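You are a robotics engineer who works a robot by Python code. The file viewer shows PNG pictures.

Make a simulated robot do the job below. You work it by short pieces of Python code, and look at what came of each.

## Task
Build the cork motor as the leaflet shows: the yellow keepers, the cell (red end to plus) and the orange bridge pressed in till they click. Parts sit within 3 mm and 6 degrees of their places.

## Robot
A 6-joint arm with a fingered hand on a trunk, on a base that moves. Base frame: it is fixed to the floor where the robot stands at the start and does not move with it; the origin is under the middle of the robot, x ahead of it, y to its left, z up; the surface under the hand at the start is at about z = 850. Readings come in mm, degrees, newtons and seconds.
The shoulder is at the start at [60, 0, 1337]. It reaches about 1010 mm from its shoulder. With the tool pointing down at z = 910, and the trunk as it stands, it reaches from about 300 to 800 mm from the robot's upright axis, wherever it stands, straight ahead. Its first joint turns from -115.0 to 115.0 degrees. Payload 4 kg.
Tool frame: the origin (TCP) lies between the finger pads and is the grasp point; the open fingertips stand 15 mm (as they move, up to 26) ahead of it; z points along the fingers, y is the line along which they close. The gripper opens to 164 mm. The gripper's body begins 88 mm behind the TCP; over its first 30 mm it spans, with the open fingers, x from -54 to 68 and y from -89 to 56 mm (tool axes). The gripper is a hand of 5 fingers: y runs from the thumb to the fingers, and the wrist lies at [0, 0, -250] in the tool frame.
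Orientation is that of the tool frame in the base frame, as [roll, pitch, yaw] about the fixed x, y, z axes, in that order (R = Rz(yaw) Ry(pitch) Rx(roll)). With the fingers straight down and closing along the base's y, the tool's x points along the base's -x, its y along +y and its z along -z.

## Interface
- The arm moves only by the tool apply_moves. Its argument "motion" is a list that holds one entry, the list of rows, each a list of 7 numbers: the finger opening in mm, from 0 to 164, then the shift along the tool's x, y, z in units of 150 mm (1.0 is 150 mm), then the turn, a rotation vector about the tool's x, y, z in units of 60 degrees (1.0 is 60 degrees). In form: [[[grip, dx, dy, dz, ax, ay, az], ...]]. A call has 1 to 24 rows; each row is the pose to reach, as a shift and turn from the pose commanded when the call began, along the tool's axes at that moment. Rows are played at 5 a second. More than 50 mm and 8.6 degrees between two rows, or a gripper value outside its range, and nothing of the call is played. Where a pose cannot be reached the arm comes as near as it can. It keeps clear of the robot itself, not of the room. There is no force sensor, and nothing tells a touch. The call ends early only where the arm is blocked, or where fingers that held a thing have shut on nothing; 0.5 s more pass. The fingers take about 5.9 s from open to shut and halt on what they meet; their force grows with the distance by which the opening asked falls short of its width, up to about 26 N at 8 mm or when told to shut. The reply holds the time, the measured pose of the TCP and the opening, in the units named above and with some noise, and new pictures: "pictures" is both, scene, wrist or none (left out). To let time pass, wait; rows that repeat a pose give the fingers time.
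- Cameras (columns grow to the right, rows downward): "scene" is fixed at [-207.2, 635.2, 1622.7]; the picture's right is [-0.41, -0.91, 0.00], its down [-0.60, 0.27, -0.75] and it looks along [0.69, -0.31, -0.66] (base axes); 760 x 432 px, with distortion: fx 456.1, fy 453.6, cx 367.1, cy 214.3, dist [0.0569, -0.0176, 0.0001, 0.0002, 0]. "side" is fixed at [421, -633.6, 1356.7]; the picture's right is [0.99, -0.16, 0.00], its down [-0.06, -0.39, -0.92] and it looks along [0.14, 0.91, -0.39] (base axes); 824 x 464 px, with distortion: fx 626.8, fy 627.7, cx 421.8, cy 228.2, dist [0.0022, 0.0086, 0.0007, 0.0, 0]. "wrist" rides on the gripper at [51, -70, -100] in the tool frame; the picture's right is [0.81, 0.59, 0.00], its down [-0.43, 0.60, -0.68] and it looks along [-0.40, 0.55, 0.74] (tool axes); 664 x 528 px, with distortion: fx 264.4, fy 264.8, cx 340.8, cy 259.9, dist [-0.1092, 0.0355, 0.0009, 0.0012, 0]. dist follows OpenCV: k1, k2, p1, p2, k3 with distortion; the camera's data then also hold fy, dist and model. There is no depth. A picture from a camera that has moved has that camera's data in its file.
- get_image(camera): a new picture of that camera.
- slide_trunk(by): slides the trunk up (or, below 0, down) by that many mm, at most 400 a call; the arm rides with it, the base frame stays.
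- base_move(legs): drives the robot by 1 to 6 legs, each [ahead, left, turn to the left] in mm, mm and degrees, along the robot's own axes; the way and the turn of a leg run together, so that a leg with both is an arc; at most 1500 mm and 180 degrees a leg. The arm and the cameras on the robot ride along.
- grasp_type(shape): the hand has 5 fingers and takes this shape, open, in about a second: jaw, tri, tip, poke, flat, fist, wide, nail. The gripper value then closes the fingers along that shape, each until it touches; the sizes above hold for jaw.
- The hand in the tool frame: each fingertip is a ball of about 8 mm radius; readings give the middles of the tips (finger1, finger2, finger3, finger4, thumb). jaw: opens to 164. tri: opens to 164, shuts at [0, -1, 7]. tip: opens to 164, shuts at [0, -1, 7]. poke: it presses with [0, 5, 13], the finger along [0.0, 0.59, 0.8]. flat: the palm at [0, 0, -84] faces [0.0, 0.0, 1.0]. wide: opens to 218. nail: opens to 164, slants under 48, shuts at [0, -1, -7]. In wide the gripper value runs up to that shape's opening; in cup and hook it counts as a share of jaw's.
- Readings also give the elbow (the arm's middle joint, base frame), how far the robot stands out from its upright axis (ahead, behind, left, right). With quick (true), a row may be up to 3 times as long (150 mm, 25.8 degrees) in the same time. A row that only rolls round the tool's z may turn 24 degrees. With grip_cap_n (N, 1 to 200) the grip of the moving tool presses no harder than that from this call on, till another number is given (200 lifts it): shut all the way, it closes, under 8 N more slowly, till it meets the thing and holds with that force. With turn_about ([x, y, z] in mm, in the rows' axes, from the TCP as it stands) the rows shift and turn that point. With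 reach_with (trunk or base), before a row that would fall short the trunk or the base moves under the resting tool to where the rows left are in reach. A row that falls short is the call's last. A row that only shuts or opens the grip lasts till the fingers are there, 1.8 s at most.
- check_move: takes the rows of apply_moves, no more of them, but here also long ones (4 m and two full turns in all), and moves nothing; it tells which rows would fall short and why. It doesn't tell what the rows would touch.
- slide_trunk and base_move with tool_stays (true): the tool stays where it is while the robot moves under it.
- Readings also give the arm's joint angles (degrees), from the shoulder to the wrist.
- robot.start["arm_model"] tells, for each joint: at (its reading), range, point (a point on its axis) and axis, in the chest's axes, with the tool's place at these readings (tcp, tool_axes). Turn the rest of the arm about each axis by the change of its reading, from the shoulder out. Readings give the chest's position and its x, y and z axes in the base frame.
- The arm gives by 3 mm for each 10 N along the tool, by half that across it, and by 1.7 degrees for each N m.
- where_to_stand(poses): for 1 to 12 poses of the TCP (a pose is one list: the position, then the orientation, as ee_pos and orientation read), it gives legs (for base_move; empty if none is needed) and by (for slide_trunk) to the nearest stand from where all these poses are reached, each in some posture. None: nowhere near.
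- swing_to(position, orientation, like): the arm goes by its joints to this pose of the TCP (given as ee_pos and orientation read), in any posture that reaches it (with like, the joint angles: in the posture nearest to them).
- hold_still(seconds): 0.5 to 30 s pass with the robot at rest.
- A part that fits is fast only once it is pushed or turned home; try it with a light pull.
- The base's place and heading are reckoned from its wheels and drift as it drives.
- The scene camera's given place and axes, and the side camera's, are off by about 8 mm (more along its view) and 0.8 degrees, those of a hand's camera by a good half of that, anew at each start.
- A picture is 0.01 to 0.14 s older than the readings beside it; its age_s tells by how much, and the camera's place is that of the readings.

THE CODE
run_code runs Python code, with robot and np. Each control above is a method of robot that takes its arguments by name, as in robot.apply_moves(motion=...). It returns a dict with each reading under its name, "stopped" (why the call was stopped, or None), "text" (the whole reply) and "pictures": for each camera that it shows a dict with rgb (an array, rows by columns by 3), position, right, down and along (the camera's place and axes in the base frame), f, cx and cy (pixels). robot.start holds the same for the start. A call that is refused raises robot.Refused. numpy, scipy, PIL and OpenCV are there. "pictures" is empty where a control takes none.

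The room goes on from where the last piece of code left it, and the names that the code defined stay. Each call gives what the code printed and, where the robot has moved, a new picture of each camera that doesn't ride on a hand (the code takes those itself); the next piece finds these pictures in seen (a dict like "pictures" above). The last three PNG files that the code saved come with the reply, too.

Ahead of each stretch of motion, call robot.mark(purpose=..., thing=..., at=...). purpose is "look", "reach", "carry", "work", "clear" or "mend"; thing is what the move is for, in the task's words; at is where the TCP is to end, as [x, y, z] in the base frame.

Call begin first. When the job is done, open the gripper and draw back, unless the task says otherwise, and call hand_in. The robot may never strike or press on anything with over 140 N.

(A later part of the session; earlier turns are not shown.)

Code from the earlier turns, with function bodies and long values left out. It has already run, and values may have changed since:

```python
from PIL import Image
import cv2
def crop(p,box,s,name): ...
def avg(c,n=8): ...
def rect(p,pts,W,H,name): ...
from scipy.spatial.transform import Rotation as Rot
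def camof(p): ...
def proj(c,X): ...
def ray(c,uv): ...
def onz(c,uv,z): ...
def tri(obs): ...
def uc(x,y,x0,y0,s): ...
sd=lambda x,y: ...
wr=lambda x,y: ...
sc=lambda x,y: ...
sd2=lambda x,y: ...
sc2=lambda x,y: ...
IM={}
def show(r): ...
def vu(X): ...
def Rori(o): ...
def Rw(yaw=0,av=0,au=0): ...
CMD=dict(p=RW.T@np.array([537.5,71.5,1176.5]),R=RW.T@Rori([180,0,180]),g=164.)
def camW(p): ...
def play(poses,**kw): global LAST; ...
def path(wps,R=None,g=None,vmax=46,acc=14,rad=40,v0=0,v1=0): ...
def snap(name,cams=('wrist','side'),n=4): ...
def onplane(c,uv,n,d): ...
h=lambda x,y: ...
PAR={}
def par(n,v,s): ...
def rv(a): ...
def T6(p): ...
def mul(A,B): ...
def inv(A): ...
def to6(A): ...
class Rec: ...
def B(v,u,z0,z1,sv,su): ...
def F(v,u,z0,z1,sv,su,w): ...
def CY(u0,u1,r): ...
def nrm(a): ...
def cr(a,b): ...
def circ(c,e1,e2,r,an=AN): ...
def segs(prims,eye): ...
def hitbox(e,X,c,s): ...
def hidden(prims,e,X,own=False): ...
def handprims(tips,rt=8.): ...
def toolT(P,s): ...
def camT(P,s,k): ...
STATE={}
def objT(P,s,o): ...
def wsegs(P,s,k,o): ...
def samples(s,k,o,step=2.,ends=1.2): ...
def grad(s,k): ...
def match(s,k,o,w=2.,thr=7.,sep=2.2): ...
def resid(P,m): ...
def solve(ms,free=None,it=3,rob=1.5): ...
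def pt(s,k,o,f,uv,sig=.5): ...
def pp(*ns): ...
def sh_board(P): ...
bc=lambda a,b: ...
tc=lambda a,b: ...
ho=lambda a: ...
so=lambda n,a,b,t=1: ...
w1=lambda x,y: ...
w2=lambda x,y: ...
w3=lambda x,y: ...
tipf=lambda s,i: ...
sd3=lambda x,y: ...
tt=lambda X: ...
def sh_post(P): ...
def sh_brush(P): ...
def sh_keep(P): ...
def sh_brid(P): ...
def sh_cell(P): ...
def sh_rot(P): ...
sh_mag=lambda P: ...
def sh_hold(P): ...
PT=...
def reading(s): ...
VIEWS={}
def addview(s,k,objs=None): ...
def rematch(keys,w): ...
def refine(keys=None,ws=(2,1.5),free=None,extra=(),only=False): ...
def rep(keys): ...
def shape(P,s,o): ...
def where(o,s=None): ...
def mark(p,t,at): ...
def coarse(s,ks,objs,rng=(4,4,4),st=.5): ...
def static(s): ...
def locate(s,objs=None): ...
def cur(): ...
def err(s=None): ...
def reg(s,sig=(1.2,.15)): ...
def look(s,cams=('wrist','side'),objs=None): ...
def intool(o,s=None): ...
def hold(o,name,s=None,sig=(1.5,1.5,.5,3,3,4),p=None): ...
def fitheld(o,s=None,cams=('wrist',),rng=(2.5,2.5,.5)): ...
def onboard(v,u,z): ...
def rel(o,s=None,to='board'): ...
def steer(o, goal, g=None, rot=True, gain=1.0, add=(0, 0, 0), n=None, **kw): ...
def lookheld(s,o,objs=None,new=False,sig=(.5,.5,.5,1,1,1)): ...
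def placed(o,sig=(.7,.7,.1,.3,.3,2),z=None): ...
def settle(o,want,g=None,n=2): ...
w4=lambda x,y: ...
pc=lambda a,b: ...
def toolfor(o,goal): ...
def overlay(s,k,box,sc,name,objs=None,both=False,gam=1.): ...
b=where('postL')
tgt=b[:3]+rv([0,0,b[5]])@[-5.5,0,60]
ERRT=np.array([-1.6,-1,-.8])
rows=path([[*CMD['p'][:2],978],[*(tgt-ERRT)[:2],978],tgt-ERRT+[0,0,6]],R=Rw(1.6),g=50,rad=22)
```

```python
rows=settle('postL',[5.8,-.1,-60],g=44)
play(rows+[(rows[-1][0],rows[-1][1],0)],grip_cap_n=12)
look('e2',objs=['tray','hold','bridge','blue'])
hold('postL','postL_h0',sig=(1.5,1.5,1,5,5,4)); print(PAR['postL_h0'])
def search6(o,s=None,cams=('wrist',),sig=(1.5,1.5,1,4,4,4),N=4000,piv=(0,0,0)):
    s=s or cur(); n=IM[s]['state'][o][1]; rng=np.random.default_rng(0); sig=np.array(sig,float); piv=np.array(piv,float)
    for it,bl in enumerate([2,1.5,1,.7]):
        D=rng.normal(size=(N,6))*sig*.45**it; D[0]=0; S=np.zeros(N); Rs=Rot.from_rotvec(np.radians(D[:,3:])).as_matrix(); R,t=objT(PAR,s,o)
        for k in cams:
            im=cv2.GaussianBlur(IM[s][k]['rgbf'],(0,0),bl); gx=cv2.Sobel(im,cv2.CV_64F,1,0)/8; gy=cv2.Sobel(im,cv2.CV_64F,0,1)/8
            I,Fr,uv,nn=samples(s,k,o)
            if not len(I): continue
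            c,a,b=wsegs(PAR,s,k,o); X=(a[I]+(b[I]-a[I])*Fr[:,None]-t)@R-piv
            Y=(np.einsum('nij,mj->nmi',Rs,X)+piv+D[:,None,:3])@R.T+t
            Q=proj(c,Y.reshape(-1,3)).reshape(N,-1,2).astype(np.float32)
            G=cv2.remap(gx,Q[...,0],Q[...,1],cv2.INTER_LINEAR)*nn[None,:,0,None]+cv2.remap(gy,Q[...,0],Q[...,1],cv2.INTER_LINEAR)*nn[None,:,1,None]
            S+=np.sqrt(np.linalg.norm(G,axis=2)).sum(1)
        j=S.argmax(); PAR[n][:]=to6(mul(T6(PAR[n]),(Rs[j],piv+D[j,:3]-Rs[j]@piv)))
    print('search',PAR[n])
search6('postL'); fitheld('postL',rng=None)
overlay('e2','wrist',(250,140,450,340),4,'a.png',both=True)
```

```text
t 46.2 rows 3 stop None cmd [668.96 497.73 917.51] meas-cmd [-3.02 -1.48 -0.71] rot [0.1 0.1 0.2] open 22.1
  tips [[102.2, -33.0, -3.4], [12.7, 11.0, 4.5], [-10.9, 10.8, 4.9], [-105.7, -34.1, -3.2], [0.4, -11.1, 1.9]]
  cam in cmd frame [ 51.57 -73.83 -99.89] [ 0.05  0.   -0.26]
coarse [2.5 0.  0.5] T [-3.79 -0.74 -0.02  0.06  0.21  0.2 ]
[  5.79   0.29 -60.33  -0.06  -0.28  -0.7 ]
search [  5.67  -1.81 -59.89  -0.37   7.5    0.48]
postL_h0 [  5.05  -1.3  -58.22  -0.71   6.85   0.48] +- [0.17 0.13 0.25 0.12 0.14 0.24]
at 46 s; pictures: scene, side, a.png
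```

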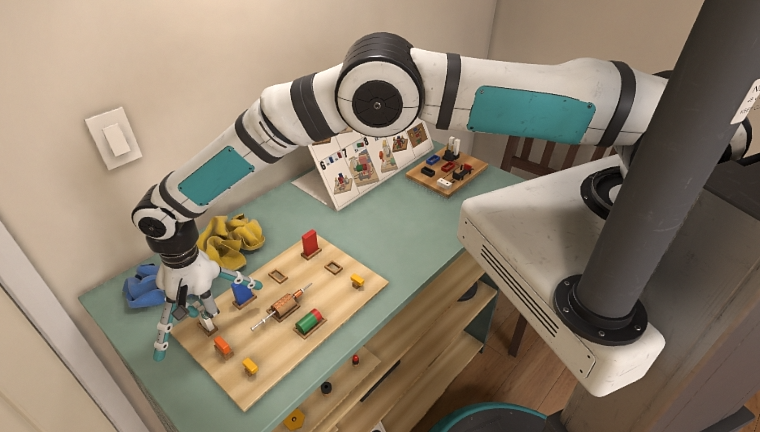

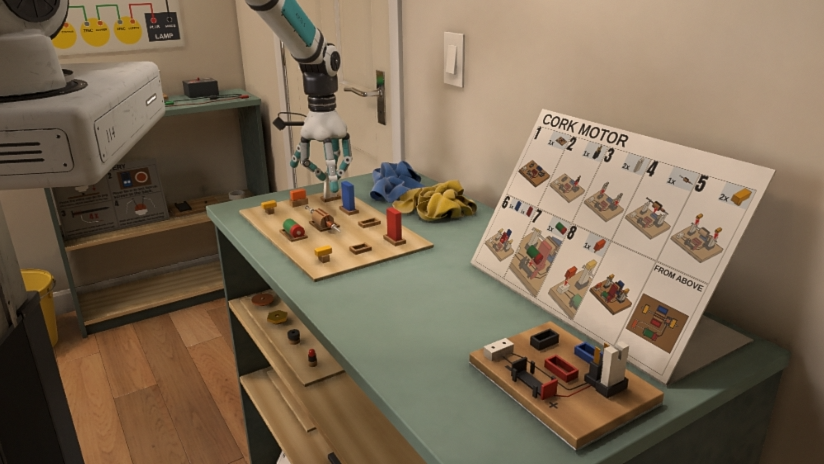

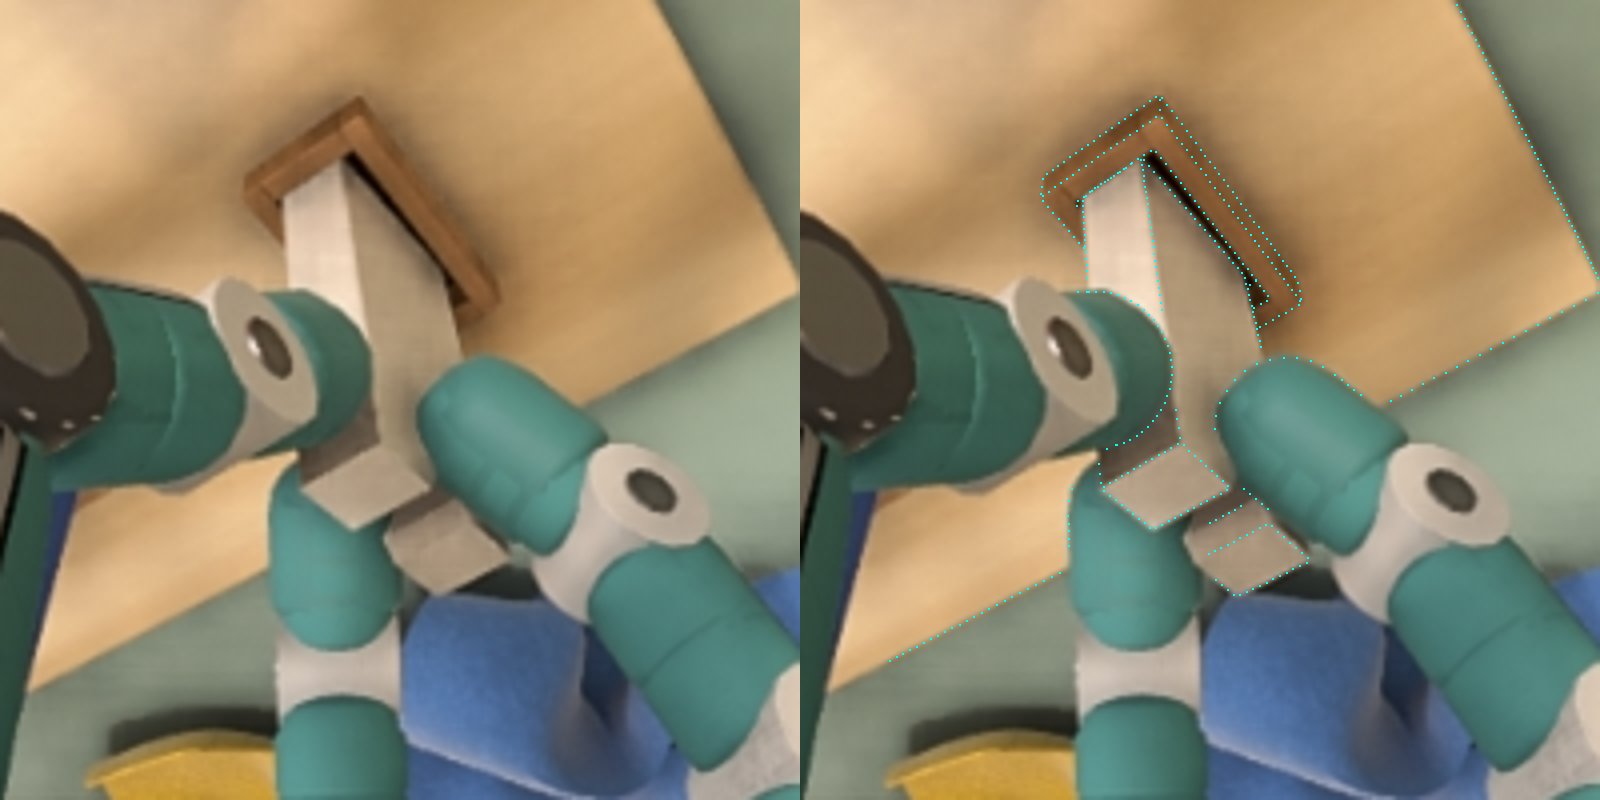

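```python
q=PAR['sL']; t,R=toolfor('postL',[q[0],q[1],20.5,0,.8,0]); t=t-np.array([-2,-.5,.6]); print(t)
mark('carry','white post',t-[0,0,20])
play(path([[*CMD['p'][:2],1000],[*t[:2],1000],t],R=R,rad=22,vmax=48))
def lookheld(s,o,objs=None,new=False,sig=(.5,.5,.5,1,1,1),srch=None,piv=(0,0,0),full=False):
    if new: n=o+'_'+s; par(n,PAR[STATE[o][1]],sig); STATE[o]=('tool',n)
    objs=objs or [q for q,(f,n) in STATE.items() if q=='board' or f=='board']
    look(s,objs=objs)
    if new:
        if srch: search6(o,cams=('wrist','side'),sig=srch,piv=piv)
        fitheld(o,cams=('wrist','side'),rng=None if srch else (1.5,1.5,1.5))
    else:
        addview(s,'side',[o]);VIEWS[(s,'wrist')].append(o);refine([(s,'wrist'),(s,'side')],ws=(1.5,1.2),free=['T_'+s,'F_'+s],only=True)
    if full: refine([(s,'wrist'),(s,'side')],ws=(1.5,1.2),extra=PT)
    print('ON BOARD',rel(o),'err',err()); rep([(s,'wrist'),(s,'side')])
lookheld('f1','postL',new=True,sig=(2,2,1,3,3,3),srch=(.7,.7,.7,2,2,2),piv=(0,0,55),full=True); pp('sL',STATE['postR'][1])
def ov2(o,wb,name='a.png',piv=(0,0,0),hs=(40,45),gam=.7):
    s=cur(); R,t=objT(PAR,s,o); c=proj(camT(PAR,s,'side'),R@np.array(piv)+t)[0]
    overlay(s,'wrist',wb,720/(wb[3]-wb[1]),'t1.bmp',both=True,gam=gam); overlay(s,'side',(c[0]-hs[0],c[1]-hs[1],c[0]+hs[0],c[1]+hs[1]),7,'t2.bmp',both=True,gam=gam)
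    a,b=Image.open('t1.bmp'),Image.open('t2.bmp'); z=Image.new('RGB',(max(a.width,b.width),a.height+b.height)); z.paste(a,(0,0)); z.paste(b,(0,a.height)); z.save(name)
ov2('postL',(280,130,420,310),piv=(0,0,20))
```

```text
[ 661.2  -213.32  944.44]
t 51.6 rows 21 stop None cmd [ 661.2  -213.32  944.44] meas-cmd [-3.34 -0.2   0.16] rot [-0.08  0.34  0.  ] open 18.3
  tips [[89.1, -29.2, 4.5], [10.7, 10.3, 5.0], [-11.6, 12.0, 6.0], [-100.3, -32.1, 0.5], [-0.7, -10.6, 3.8]]
  cam in cmd frame [  51.71  -72.43 -101.34] [ 0.41 -0.08 -0.26]
coarse [ 2. -1.  0.] T [-3.4   0.56  0.25 -0.05  0.39  0.14]
search [  6.5   -0.81 -58.76  -0.27   5.38   1.08]
postL_f1 [  6.49  -0.76 -58.75  -0.03   5.5    0.64] +- [0.11 0.09 0.13 0.12 0.12 0.26]
ON BOARD [25.37 61.73 19.69  0.63 -0.24  0.28] err [-3.43  0.46  0.23 -0.04  0.36  0.16]
('f1', 'wrist', 'board') 602 0.14; ('f1', 'wrist', 'hand') 58 0.24; ('f1', 'wrist', 'postL') 122 0.19; ('f1', 'side', 'postL') 53 0.21; 
sL [25.61 60.08 36.58 18.49 13.49] +- [0.07 0.06 0.11 0.06 0.07]
postR_Pd4 [ 25.69 -59.75  -0.01   0.    -0.12  -0.67] +- [0.31 0.28 0.1  0.24 0.24 0.55]
at 52 s; pictures: scene, side, a.png
```

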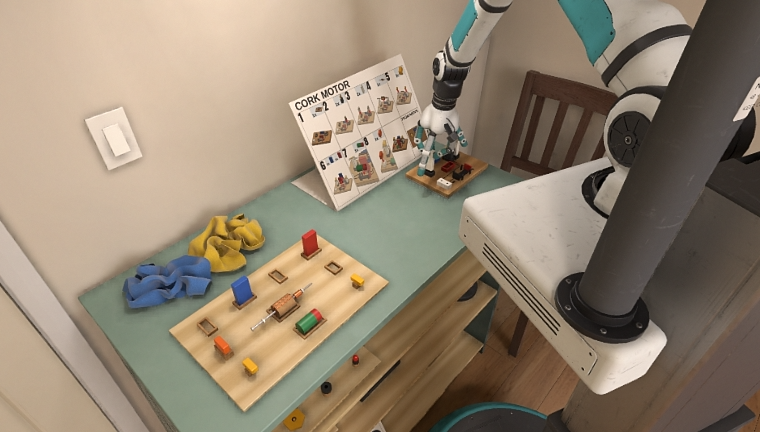

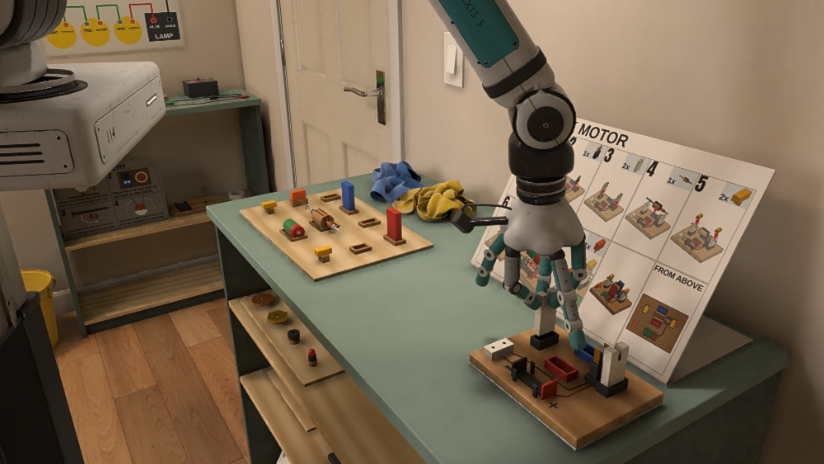

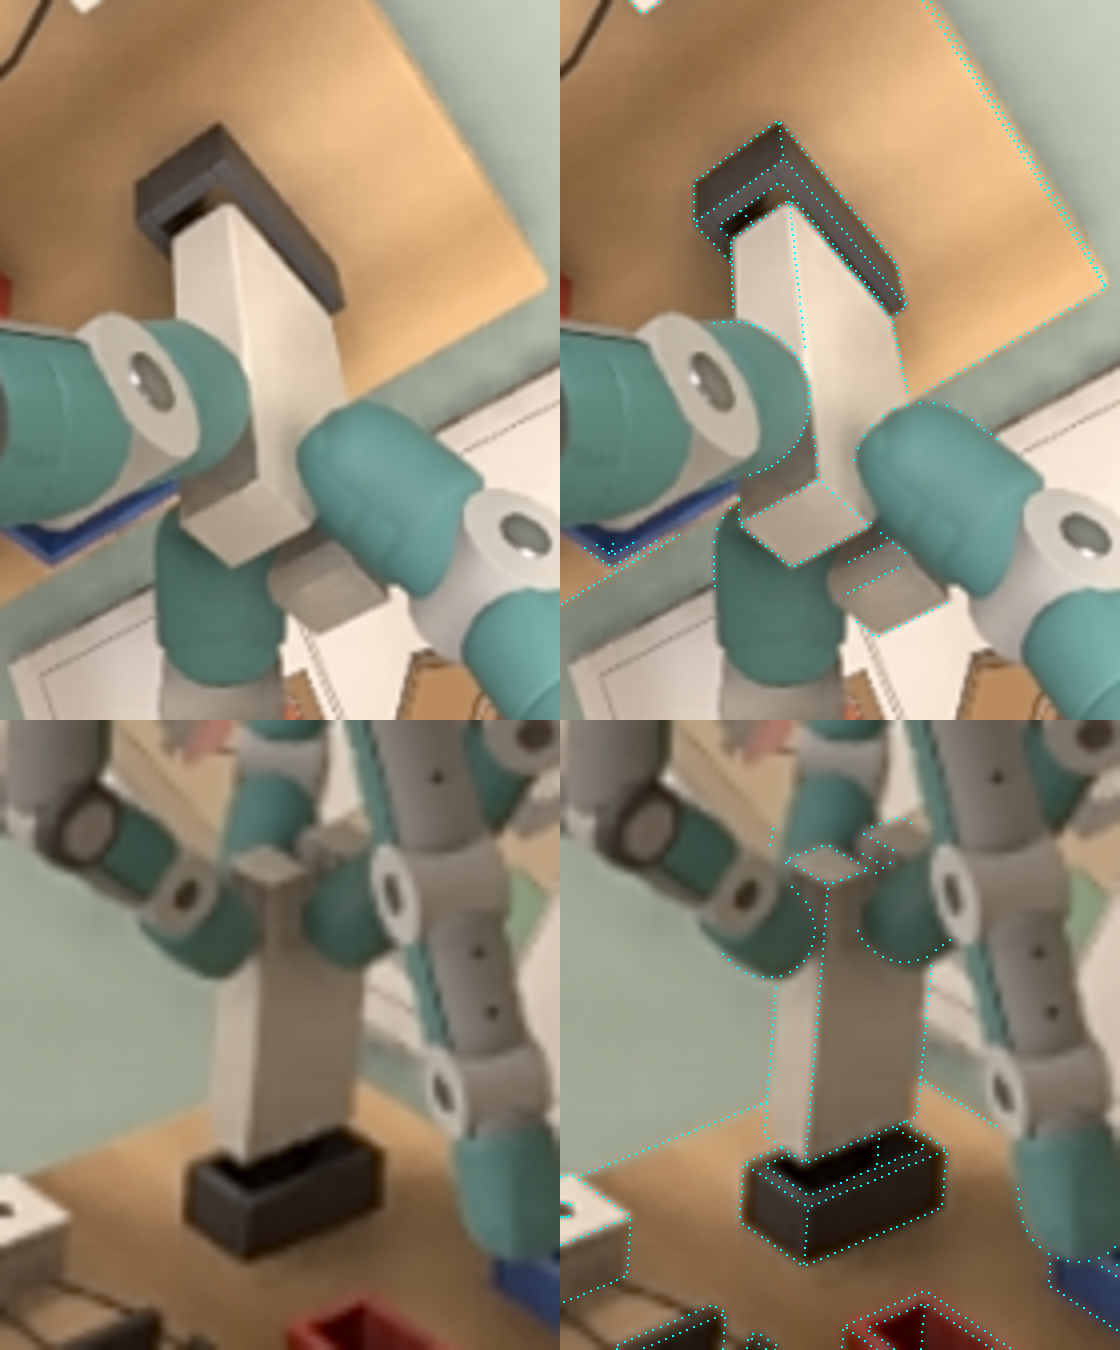

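```python
steer('postL',[25.6,60.08,15,0,0,0],rot=False,n=2,add=(-.5,.35,0))
lookheld('f2','postL')
```

```text
step [ 0.25 -1.64 -4.69]
t 52.5 rows 2 stop None cmd [ 660.95 -214.61  939.76] meas-cmd [-3.16  0.15 -0.06] rot [0.02 0.44 0.11] open 16.2
  tips [[89.1, -29.2, 4.5], [11.1, 10.6, 5.9], [-11.0, 9.7, 6.4], [-100.3, -32.1, 0.5], [-0.7, -10.6, 3.8]]
  cam in cmd frame [  48.94  -71.1  -101.13] [ 0.35 -0.15 -0.28]
coarse [ 1.   0.  -0.5] T [-2.46 -0.56  0.7   0.02  0.37  0.16]
ON BOARD [26.04 59.48 15.47  0.68 -0.24  0.29] err [-2.47 -0.54  0.7   0.01  0.36  0.17]
('f2', 'wrist', 'board') 592 0.13; ('f2', 'wrist', 'hand') 54 0.22; ('f2', 'wrist', 'postL') 90 0.75; ('f2', 'side', 'postL') 45 0.42;
at 52 s; pictures: scene, side
```

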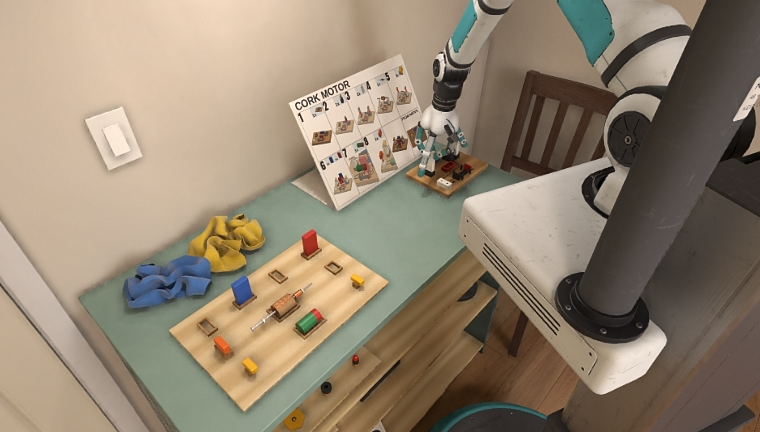

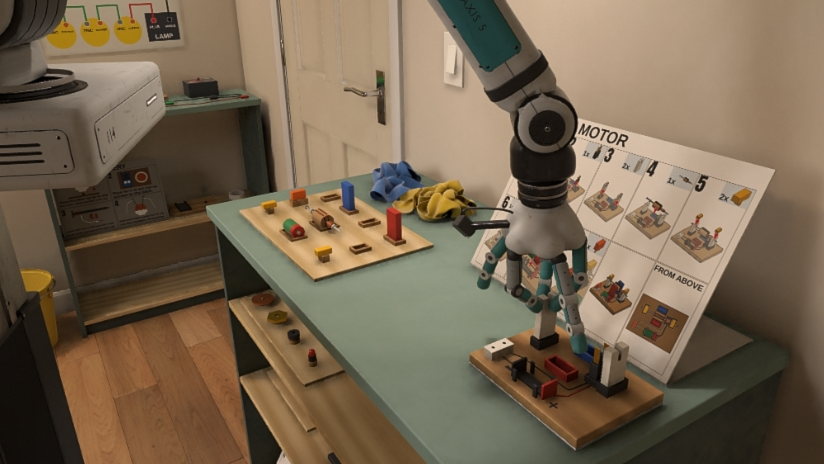

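```python
def reheld(o,sig=(1,1,1,2,2,2),srch=(.7,.7,.7,1.5,1.5,1.5),piv=(0,0,0)):
    s=cur(); n=o+'_'+s+'r'; par(n,PAR[STATE[o][1]],sig); STATE[o]=('tool',n); IM[s]['state'][o]=STATE[o]
    search6(o,cams=('wrist','side'),sig=srch,piv=piv); fitheld(o,cams=('wrist','side'),rng=None); print('ON BOARD',rel(o)); rep([(s,'wrist'),(s,'side')])
reheld('postL',piv=(0,0,55))
ov2('postL',(280,130,420,310),piv=(0,0,20))
```

```text
search [  4.    -0.44 -58.76   0.47   7.23   1.22]
postL_f2r [  4.07  -0.31 -58.64   0.37   7.11   0.67] +- [0.11 0.09 0.12 0.11 0.12 0.25]
ON BOARD [23.59 59.93 15.36  1.1   1.43  0.4 ]
('f2', 'wrist', 'board') 585 0.13; ('f2', 'wrist', 'hand') 54 0.22; ('f2', 'wrist', 'postL') 130 0.26; ('f2', 'side', 'postL') 52 0.20;
at 52 s; pictures: a.png
```

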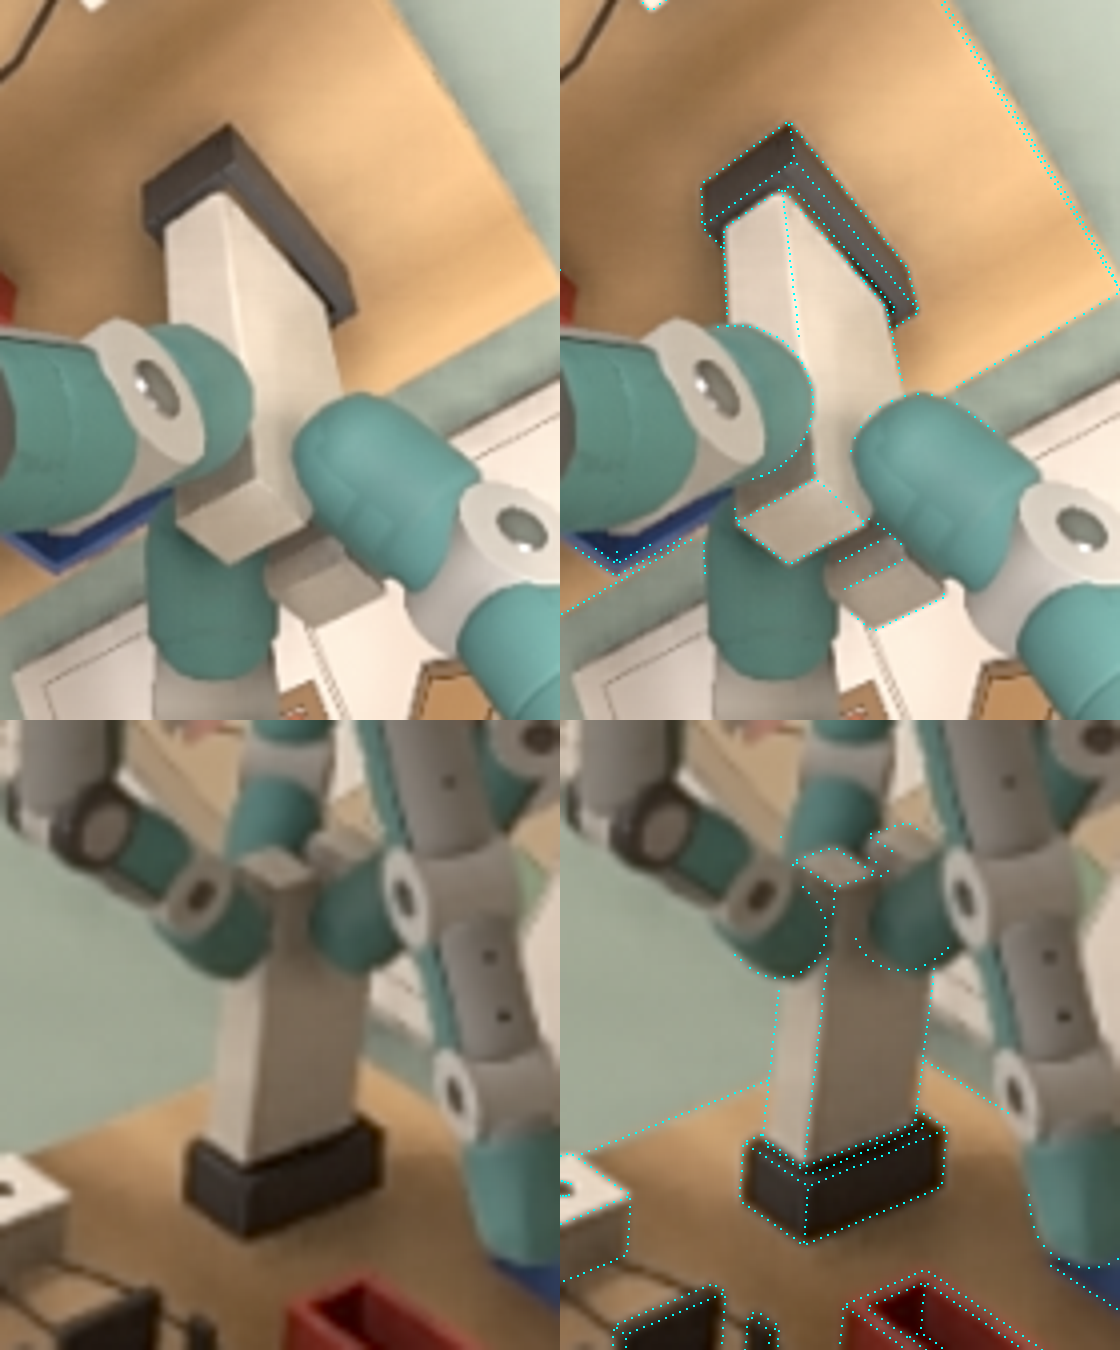

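```python
steer('postL',[25.6,60.08,14.3,0,0,0],rot=False,n=1)
lookheld('f3','postL',new=True,sig=(1,1,1,2,2,2),srch=(.5,.5,.5,1.5,1.5,1.5),piv=(0,0,55))
```

```text
step [ 2.01  0.18 -1.06]
t 52.9 rows 1 stop None cmd [ 662.96 -214.43  938.7 ] meas-cmd [-3.04 -0.39 -0.3 ] rot [0.12 0.44 0.11] open 16.0
  tips [[89.1, -29.2, 4.5], [11.1, 10.6, 5.9], [-11.0, 9.7, 6.4], [-100.3, -32.1, 0.5], [-0.7, -10.6, 3.8]]
  cam in cmd frame [  50.91  -70.86 -100.23] [ 0.31 -0.14 -0.23]
coarse [ 1.  -0.5  0.5] T [-2.61  0.08  0.12 -0.    0.41  0.13]
search [  4.12  -0.35 -58.47   0.43   6.75   1.01]
postL_f3 [  4.24  -0.31 -58.74   0.47   6.97   0.65] +- [0.11 0.09 0.12 0.11 0.12 0.22]
ON BOARD [25.61 60.7  13.62  1.17  1.32  0.37] err [-2.62  0.08  0.12  0.    0.4   0.14]
('f3', 'wrist', 'board') 611 0.13; ('f3', 'wrist', 'hand') 55 0.26; ('f3', 'wrist', 'postL') 129 0.21; ('f3', 'side', 'postL') 51 0.21;
at 53 s; pictures: scene, side
```

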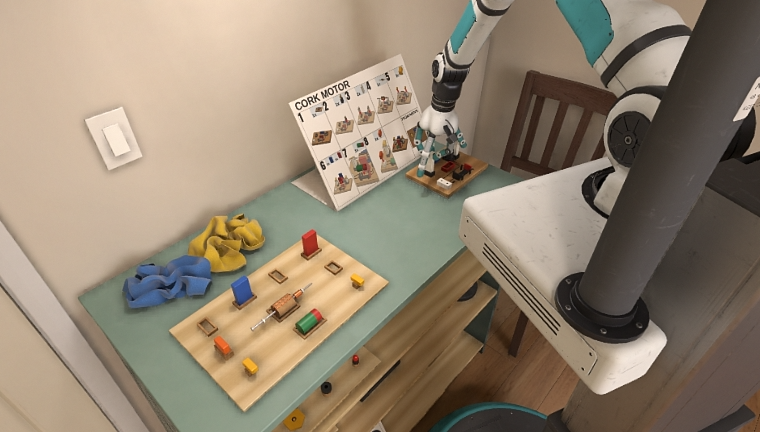

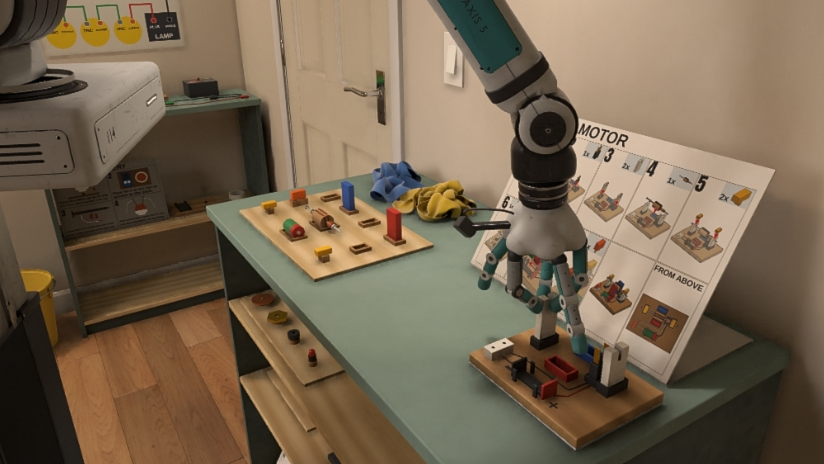

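```python
p=CMD['p'].copy(); R=CMD['R']
play([(p+[0,-.55,-.8],R,0),(p+[0,-.55,-3],R,0)])
lookheld('f4','postL',new=True,sig=(1,1,1,2,2,2),srch=(.5,.5,.5,1.5,1.5,1.5),piv=(0,0,55))
```

```text
t 53.8 rows 2 stop None cmd [ 662.96 -214.98  935.7 ] meas-cmd [-1.2  -1.39  0.2 ] rot [0.12 0.44 0.11] open 16.1
  tips [[89.1, -29.2, 4.5], [11.3, 10.0, 4.8], [-11.0, 9.7, 6.4], [-100.3, -32.1, 0.5], [-0.2, -10.1, 4.0]]
  cam in cmd frame [  49.95  -69.81 -100.83] [ 0.43 -0.06 -0.24]
coarse [0. 0. 0.] T [-1.6  -0.61  0.2   0.03  0.39  0.16]
search [  3.52  -0.01 -58.45   0.76   7.59   1.38]
postL_f4 [  3.88   0.06 -58.87   0.98   7.67   0.08] +- [0.11 0.09 0.12 0.11 0.13 0.23]
ON BOARD [26.28 59.85 10.55  1.75  2.   -0.15] err [-1.6  -0.61  0.2   0.03  0.38  0.16]
('f4', 'wrist', 'board') 618 0.13; ('f4', 'wrist', 'hand') 54 0.21; ('f4', 'wrist', 'postL') 122 0.19; ('f4', 'side', 'postL') 45 0.20;
at 54 s; pictures: scene, side
```

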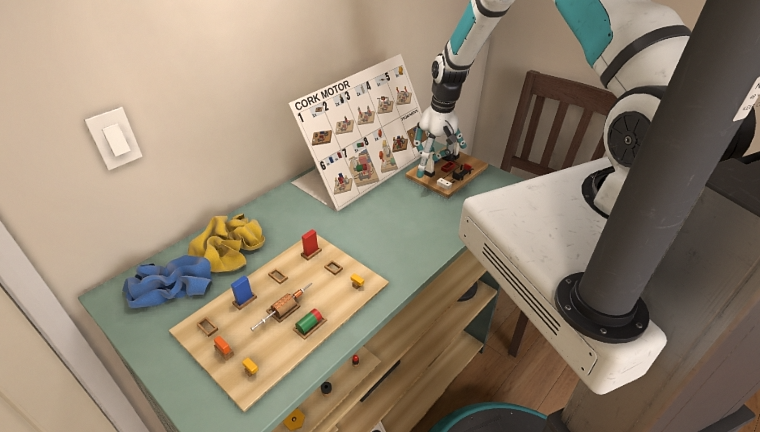

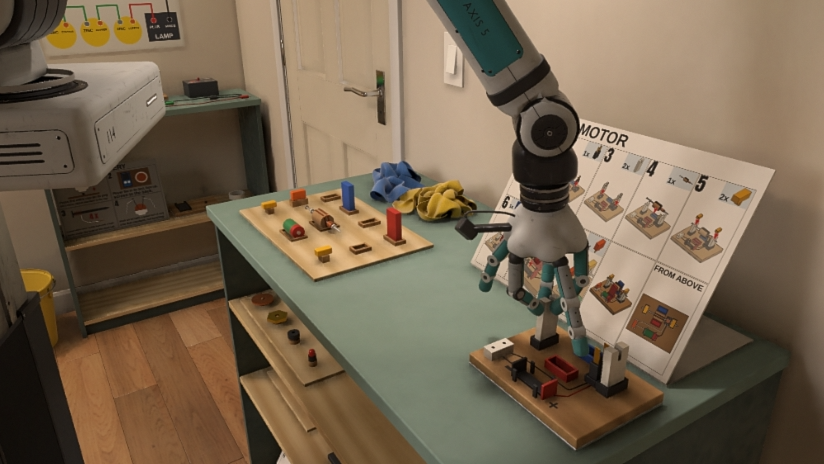

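```python
steer('postL',[25.7,60.05,-.2,0,0,0],rot=(.8,.8,0),n=3,gain=.6)
lookheld('f5','postL',new=True,sig=(1,1,1,2,2,2),srch=(.5,.5,.5,1.5,1.5,1.5),piv=(0,0,55))
```

```text
step [ -1.34   0.96 -11.04]
t 54.8 rows 3 stop None cmd [ 661.62 -214.03  924.66] meas-cmd [-1.1  -0.41  0.94] rot [-0.1   0.35  0.09] open 16.1
  tips [[89.1, -29.2, 4.5], [11.4, 9.7, 6.2], [-11.0, 9.7, 6.4], [-100.3, -32.1, 0.5], [-0.2, -10.1, 4.0]]
  cam in cmd frame [  51.    -70.12 -101.22] [ 0.21 -0.16 -0.17]
coarse [ 0.5 -0.5 -1. ] T [-2.13 -0.09  0.68 -0.14  0.25  0.12]
search [  3.93   0.27 -59.05   1.09   7.81  -0.8 ]
postL_f5 [  3.98   0.2  -59.14   1.18   7.8   -0.11] +- [0.2  0.15 0.13 0.17 0.2  0.27]
ON BOARD [26.33 59.87  0.02  0.37  0.39 -0.37] err [-2.13 -0.09  0.65 -0.15  0.24  0.12]
('f5', 'wrist', 'board') 675 0.14; ('f5', 'wrist', 'hand') 53 0.19; ('f5', 'wrist', 'postL') 84 0.20; ('f5', 'side', 'postL') 30 0.41;
at 55 s; pictures: scene, side
```

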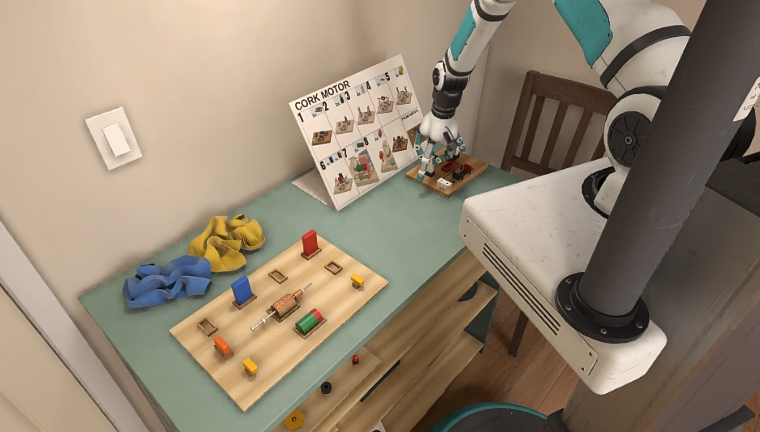

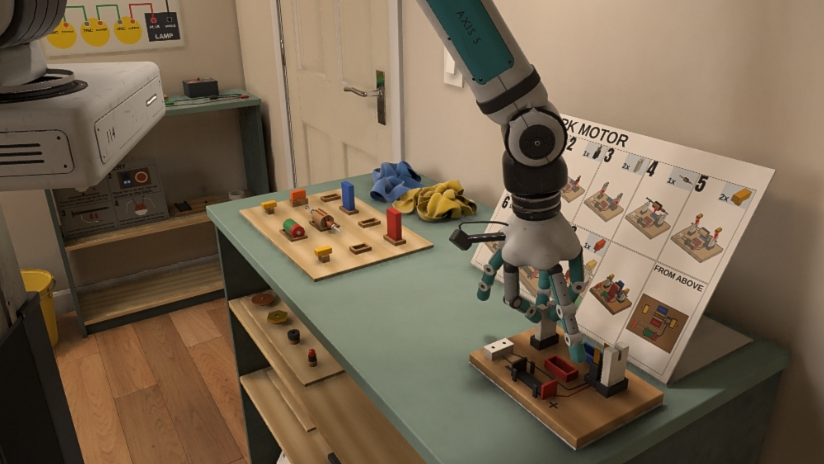

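```python
placed('postL',z=0)
mark('clear','white post',[*CMD['p'][:2],975])
b=where('rotor'); tgt=b[:3]+rv([0,0,b[5]])@[2.5,0,7.2]; print(b); ERRT=np.array([-2.2,-.9,-.4])
rows=path([[*CMD['p'][:2],972],[*(tgt-ERRT)[:2],960],tgt-ERRT+[0,0,9]],R=Rw(b[5]-.15),g=48,rad=24)
play([(CMD['p'],CMD['R'],48)])
mark('reach','rotor',tgt)
play(rows)
look('g1',('wrist','side','scene'),objs=['tray','hold','rotor','blue','red','kL','bridge','cellb'])
addview('g1','side',['board','brushb','postR','postL','hand']); refine([('g1','wrist'),('g1','side')],ws=(3,2,1.5,1.2),extra=PT)
pp('rot','cell',STATE['brushb'][1],STATE['postR'][1],STATE['postL'][1]); print(intool('rotor'),err())
overlay('g1','wrist',(150,0,600,340),3.4,'a.png'); overlay('g1','side',(490,280,650,420),8,'b.png')
```

```text
[594.13 365.35 871.76  -0.    -0.06   1.62]
t 56.7 rows 1 stop None cmd [ 661.62 -214.03  924.66] meas-cmd [-0.73 -0.56  1.04] rot [-0.2   0.35  0.09] open 47.3
  tips [[112.7, -36.1, -11.3], [19.1, 26.5, 7.0], [-19.4, 25.4, 7.1], [-111.8, -35.9, -8.9], [-0.2, -32.4, 6.5]]
t 60.7 rows 18 stop None cmd [598.83 366.32 888.36] meas-cmd [-4.01 -0.78  0.64] rot [ 0.   -0.   -0.17] open 47.3
  tips [[112.7, -36.1, -11.3], [19.1, 26.5, 7.0], [-19.4, 25.4, 7.1], [-111.8, -35.9, -8.9], [-0.2, -32.4, 6.5]]
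  cam in cmd frame [  49.64  -73.31 -101.24] [-0.07 -0.12 -0.05]
coarse [ 2.  0. -2.] T [-3.58 -0.85  1.78 -0.03 -0.03 -0.07]
rot [ 14.94  42.13   1.2    5.91 -30.99 -50.49   4.95  51.51   2.8  -82.83  80.37] +- [0.02 0.05 0.02 0.02 0.03 0.04 0.02 0.03 0.03 0.07 0.07]
cell [13.   48.55  3.74  0.95] +- [0.04 0.14 0.09 0.33]
brushb_Pb4 [ 25.25 -38.51  -0.09   0.11  -0.4    0.05] +- [0.09 0.07 0.08 0.09 0.12 0.12]
postR_Pd4 [ 25.69 -59.68  -0.     0.1   -0.12  -0.64] +- [0.28 0.25 0.1  0.21 0.22 0.4 ]
postL_Pf5 [25.98 59.97 -0.01  0.05 -0.1  -0.44] +- [0.3  0.31 0.1  0.25 0.25 0.71]
[ -1.13  -0.06 -18.29   0.02  -0.04   0.27] [-3.64 -0.89  1.61 -0.04 -0.03 -0.09]
at 61 s; pictures: scene, side, a.png, b.png
```

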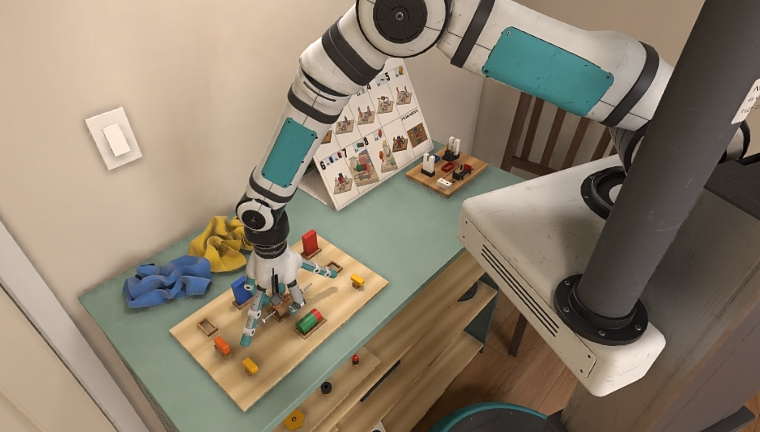

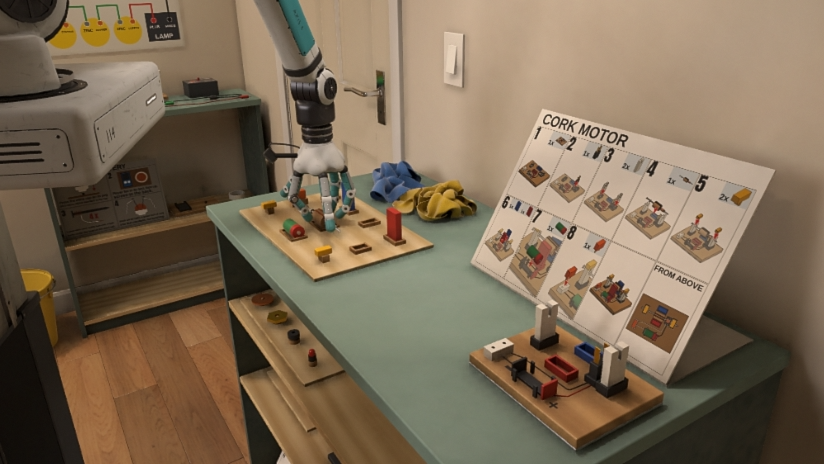

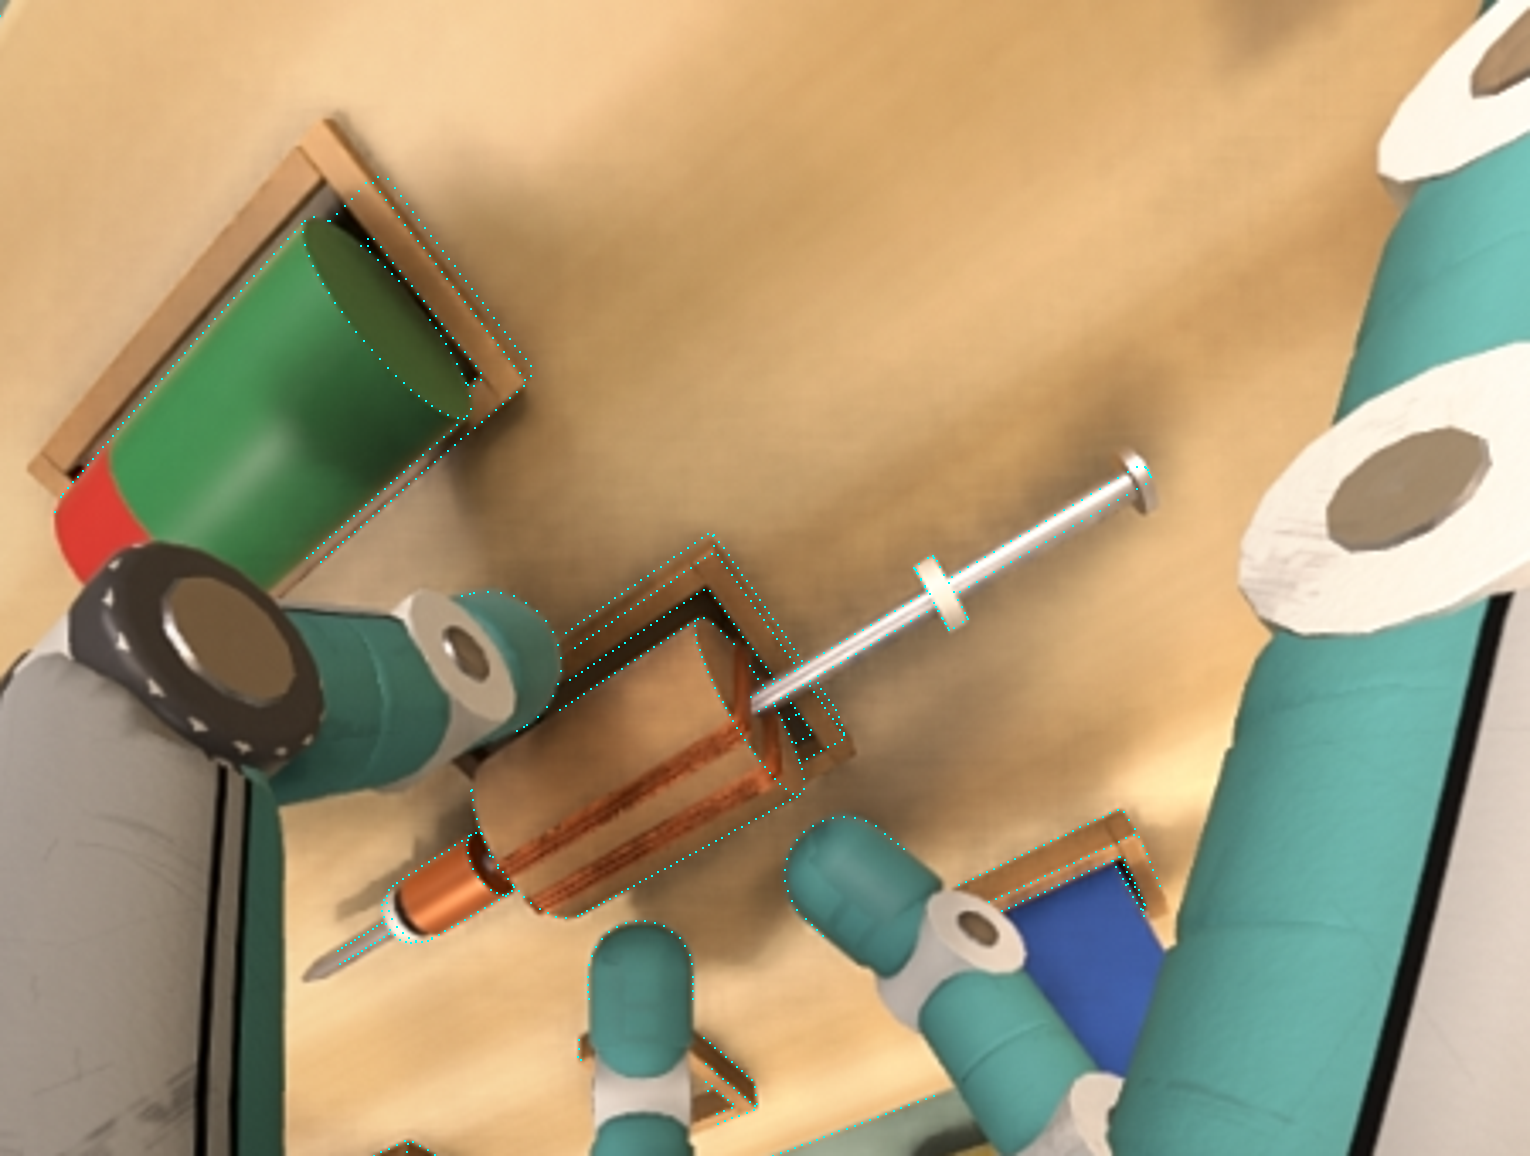

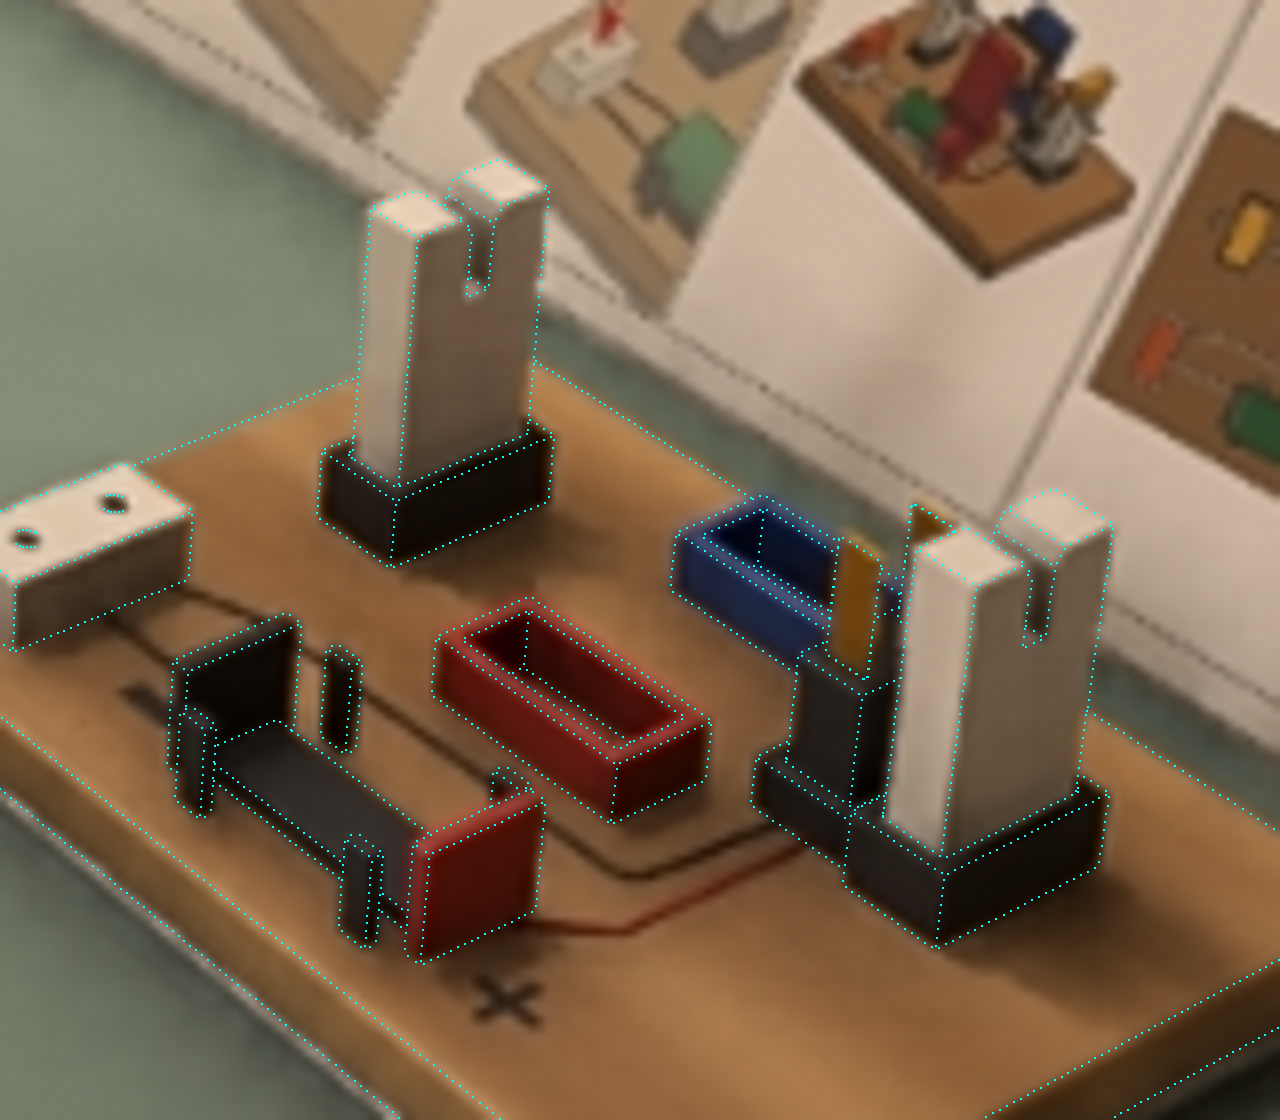

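```python
PAR['rot'][5]=-47.3; PAR['rot'][2]=1.7
rows=settle('rotor',[-2.0,0,-7.7],g=42,n=3)
play(rows+[(rows[-1][0],rows[-1][1],0)],grip_cap_n=12)
look('g2',objs=['tray','hold','cellb','blue'])
hold('rotor','rotor_h0',sig=(1.5,1.5,1,4,.001,4)); print(PAR['rotor_h0'])
search6('rotor',sig=(1,1,1,1.5,0,1.5)); fitheld('rotor',rng=None)
overlay('g2','wrist',(200,80,540,340),4,'a.png')
```

```text
t 63.1 rows 4 stop None cmd [599.7  366.27 877.77] meas-cmd [-2.1  -1.58  0.83] rot [ 0.   -0.1  -0.17] open 31.4
  tips [[102.0, -33.2, -1.6], [11.8, 18.6, 6.0], [-12.1, 18.2, 5.8], [-101.2, -33.0, -1.0], [-0.6, -23.0, 6.0]]
  cam in cmd frame [  50.26  -72.73 -100.33] [-0.19 -0.13 -0.17]
coarse [ 1.   0.5 -0.5] T [-2.98 -1.66  0.22 -0.02 -0.04 -0.09]
[-2.63  0.78 -6.31 -0.   -0.03  0.27]
search [-1.73  1.05 -6.08  0.35 -0.03 -0.22]
rotor_h0 [-1.75  1.04 -6.08  0.43 -0.03 -0.1 ] +- [0.03 0.01 0.04 0.05 0.   0.04]
at 63 s; pictures: scene, side, a.png
```

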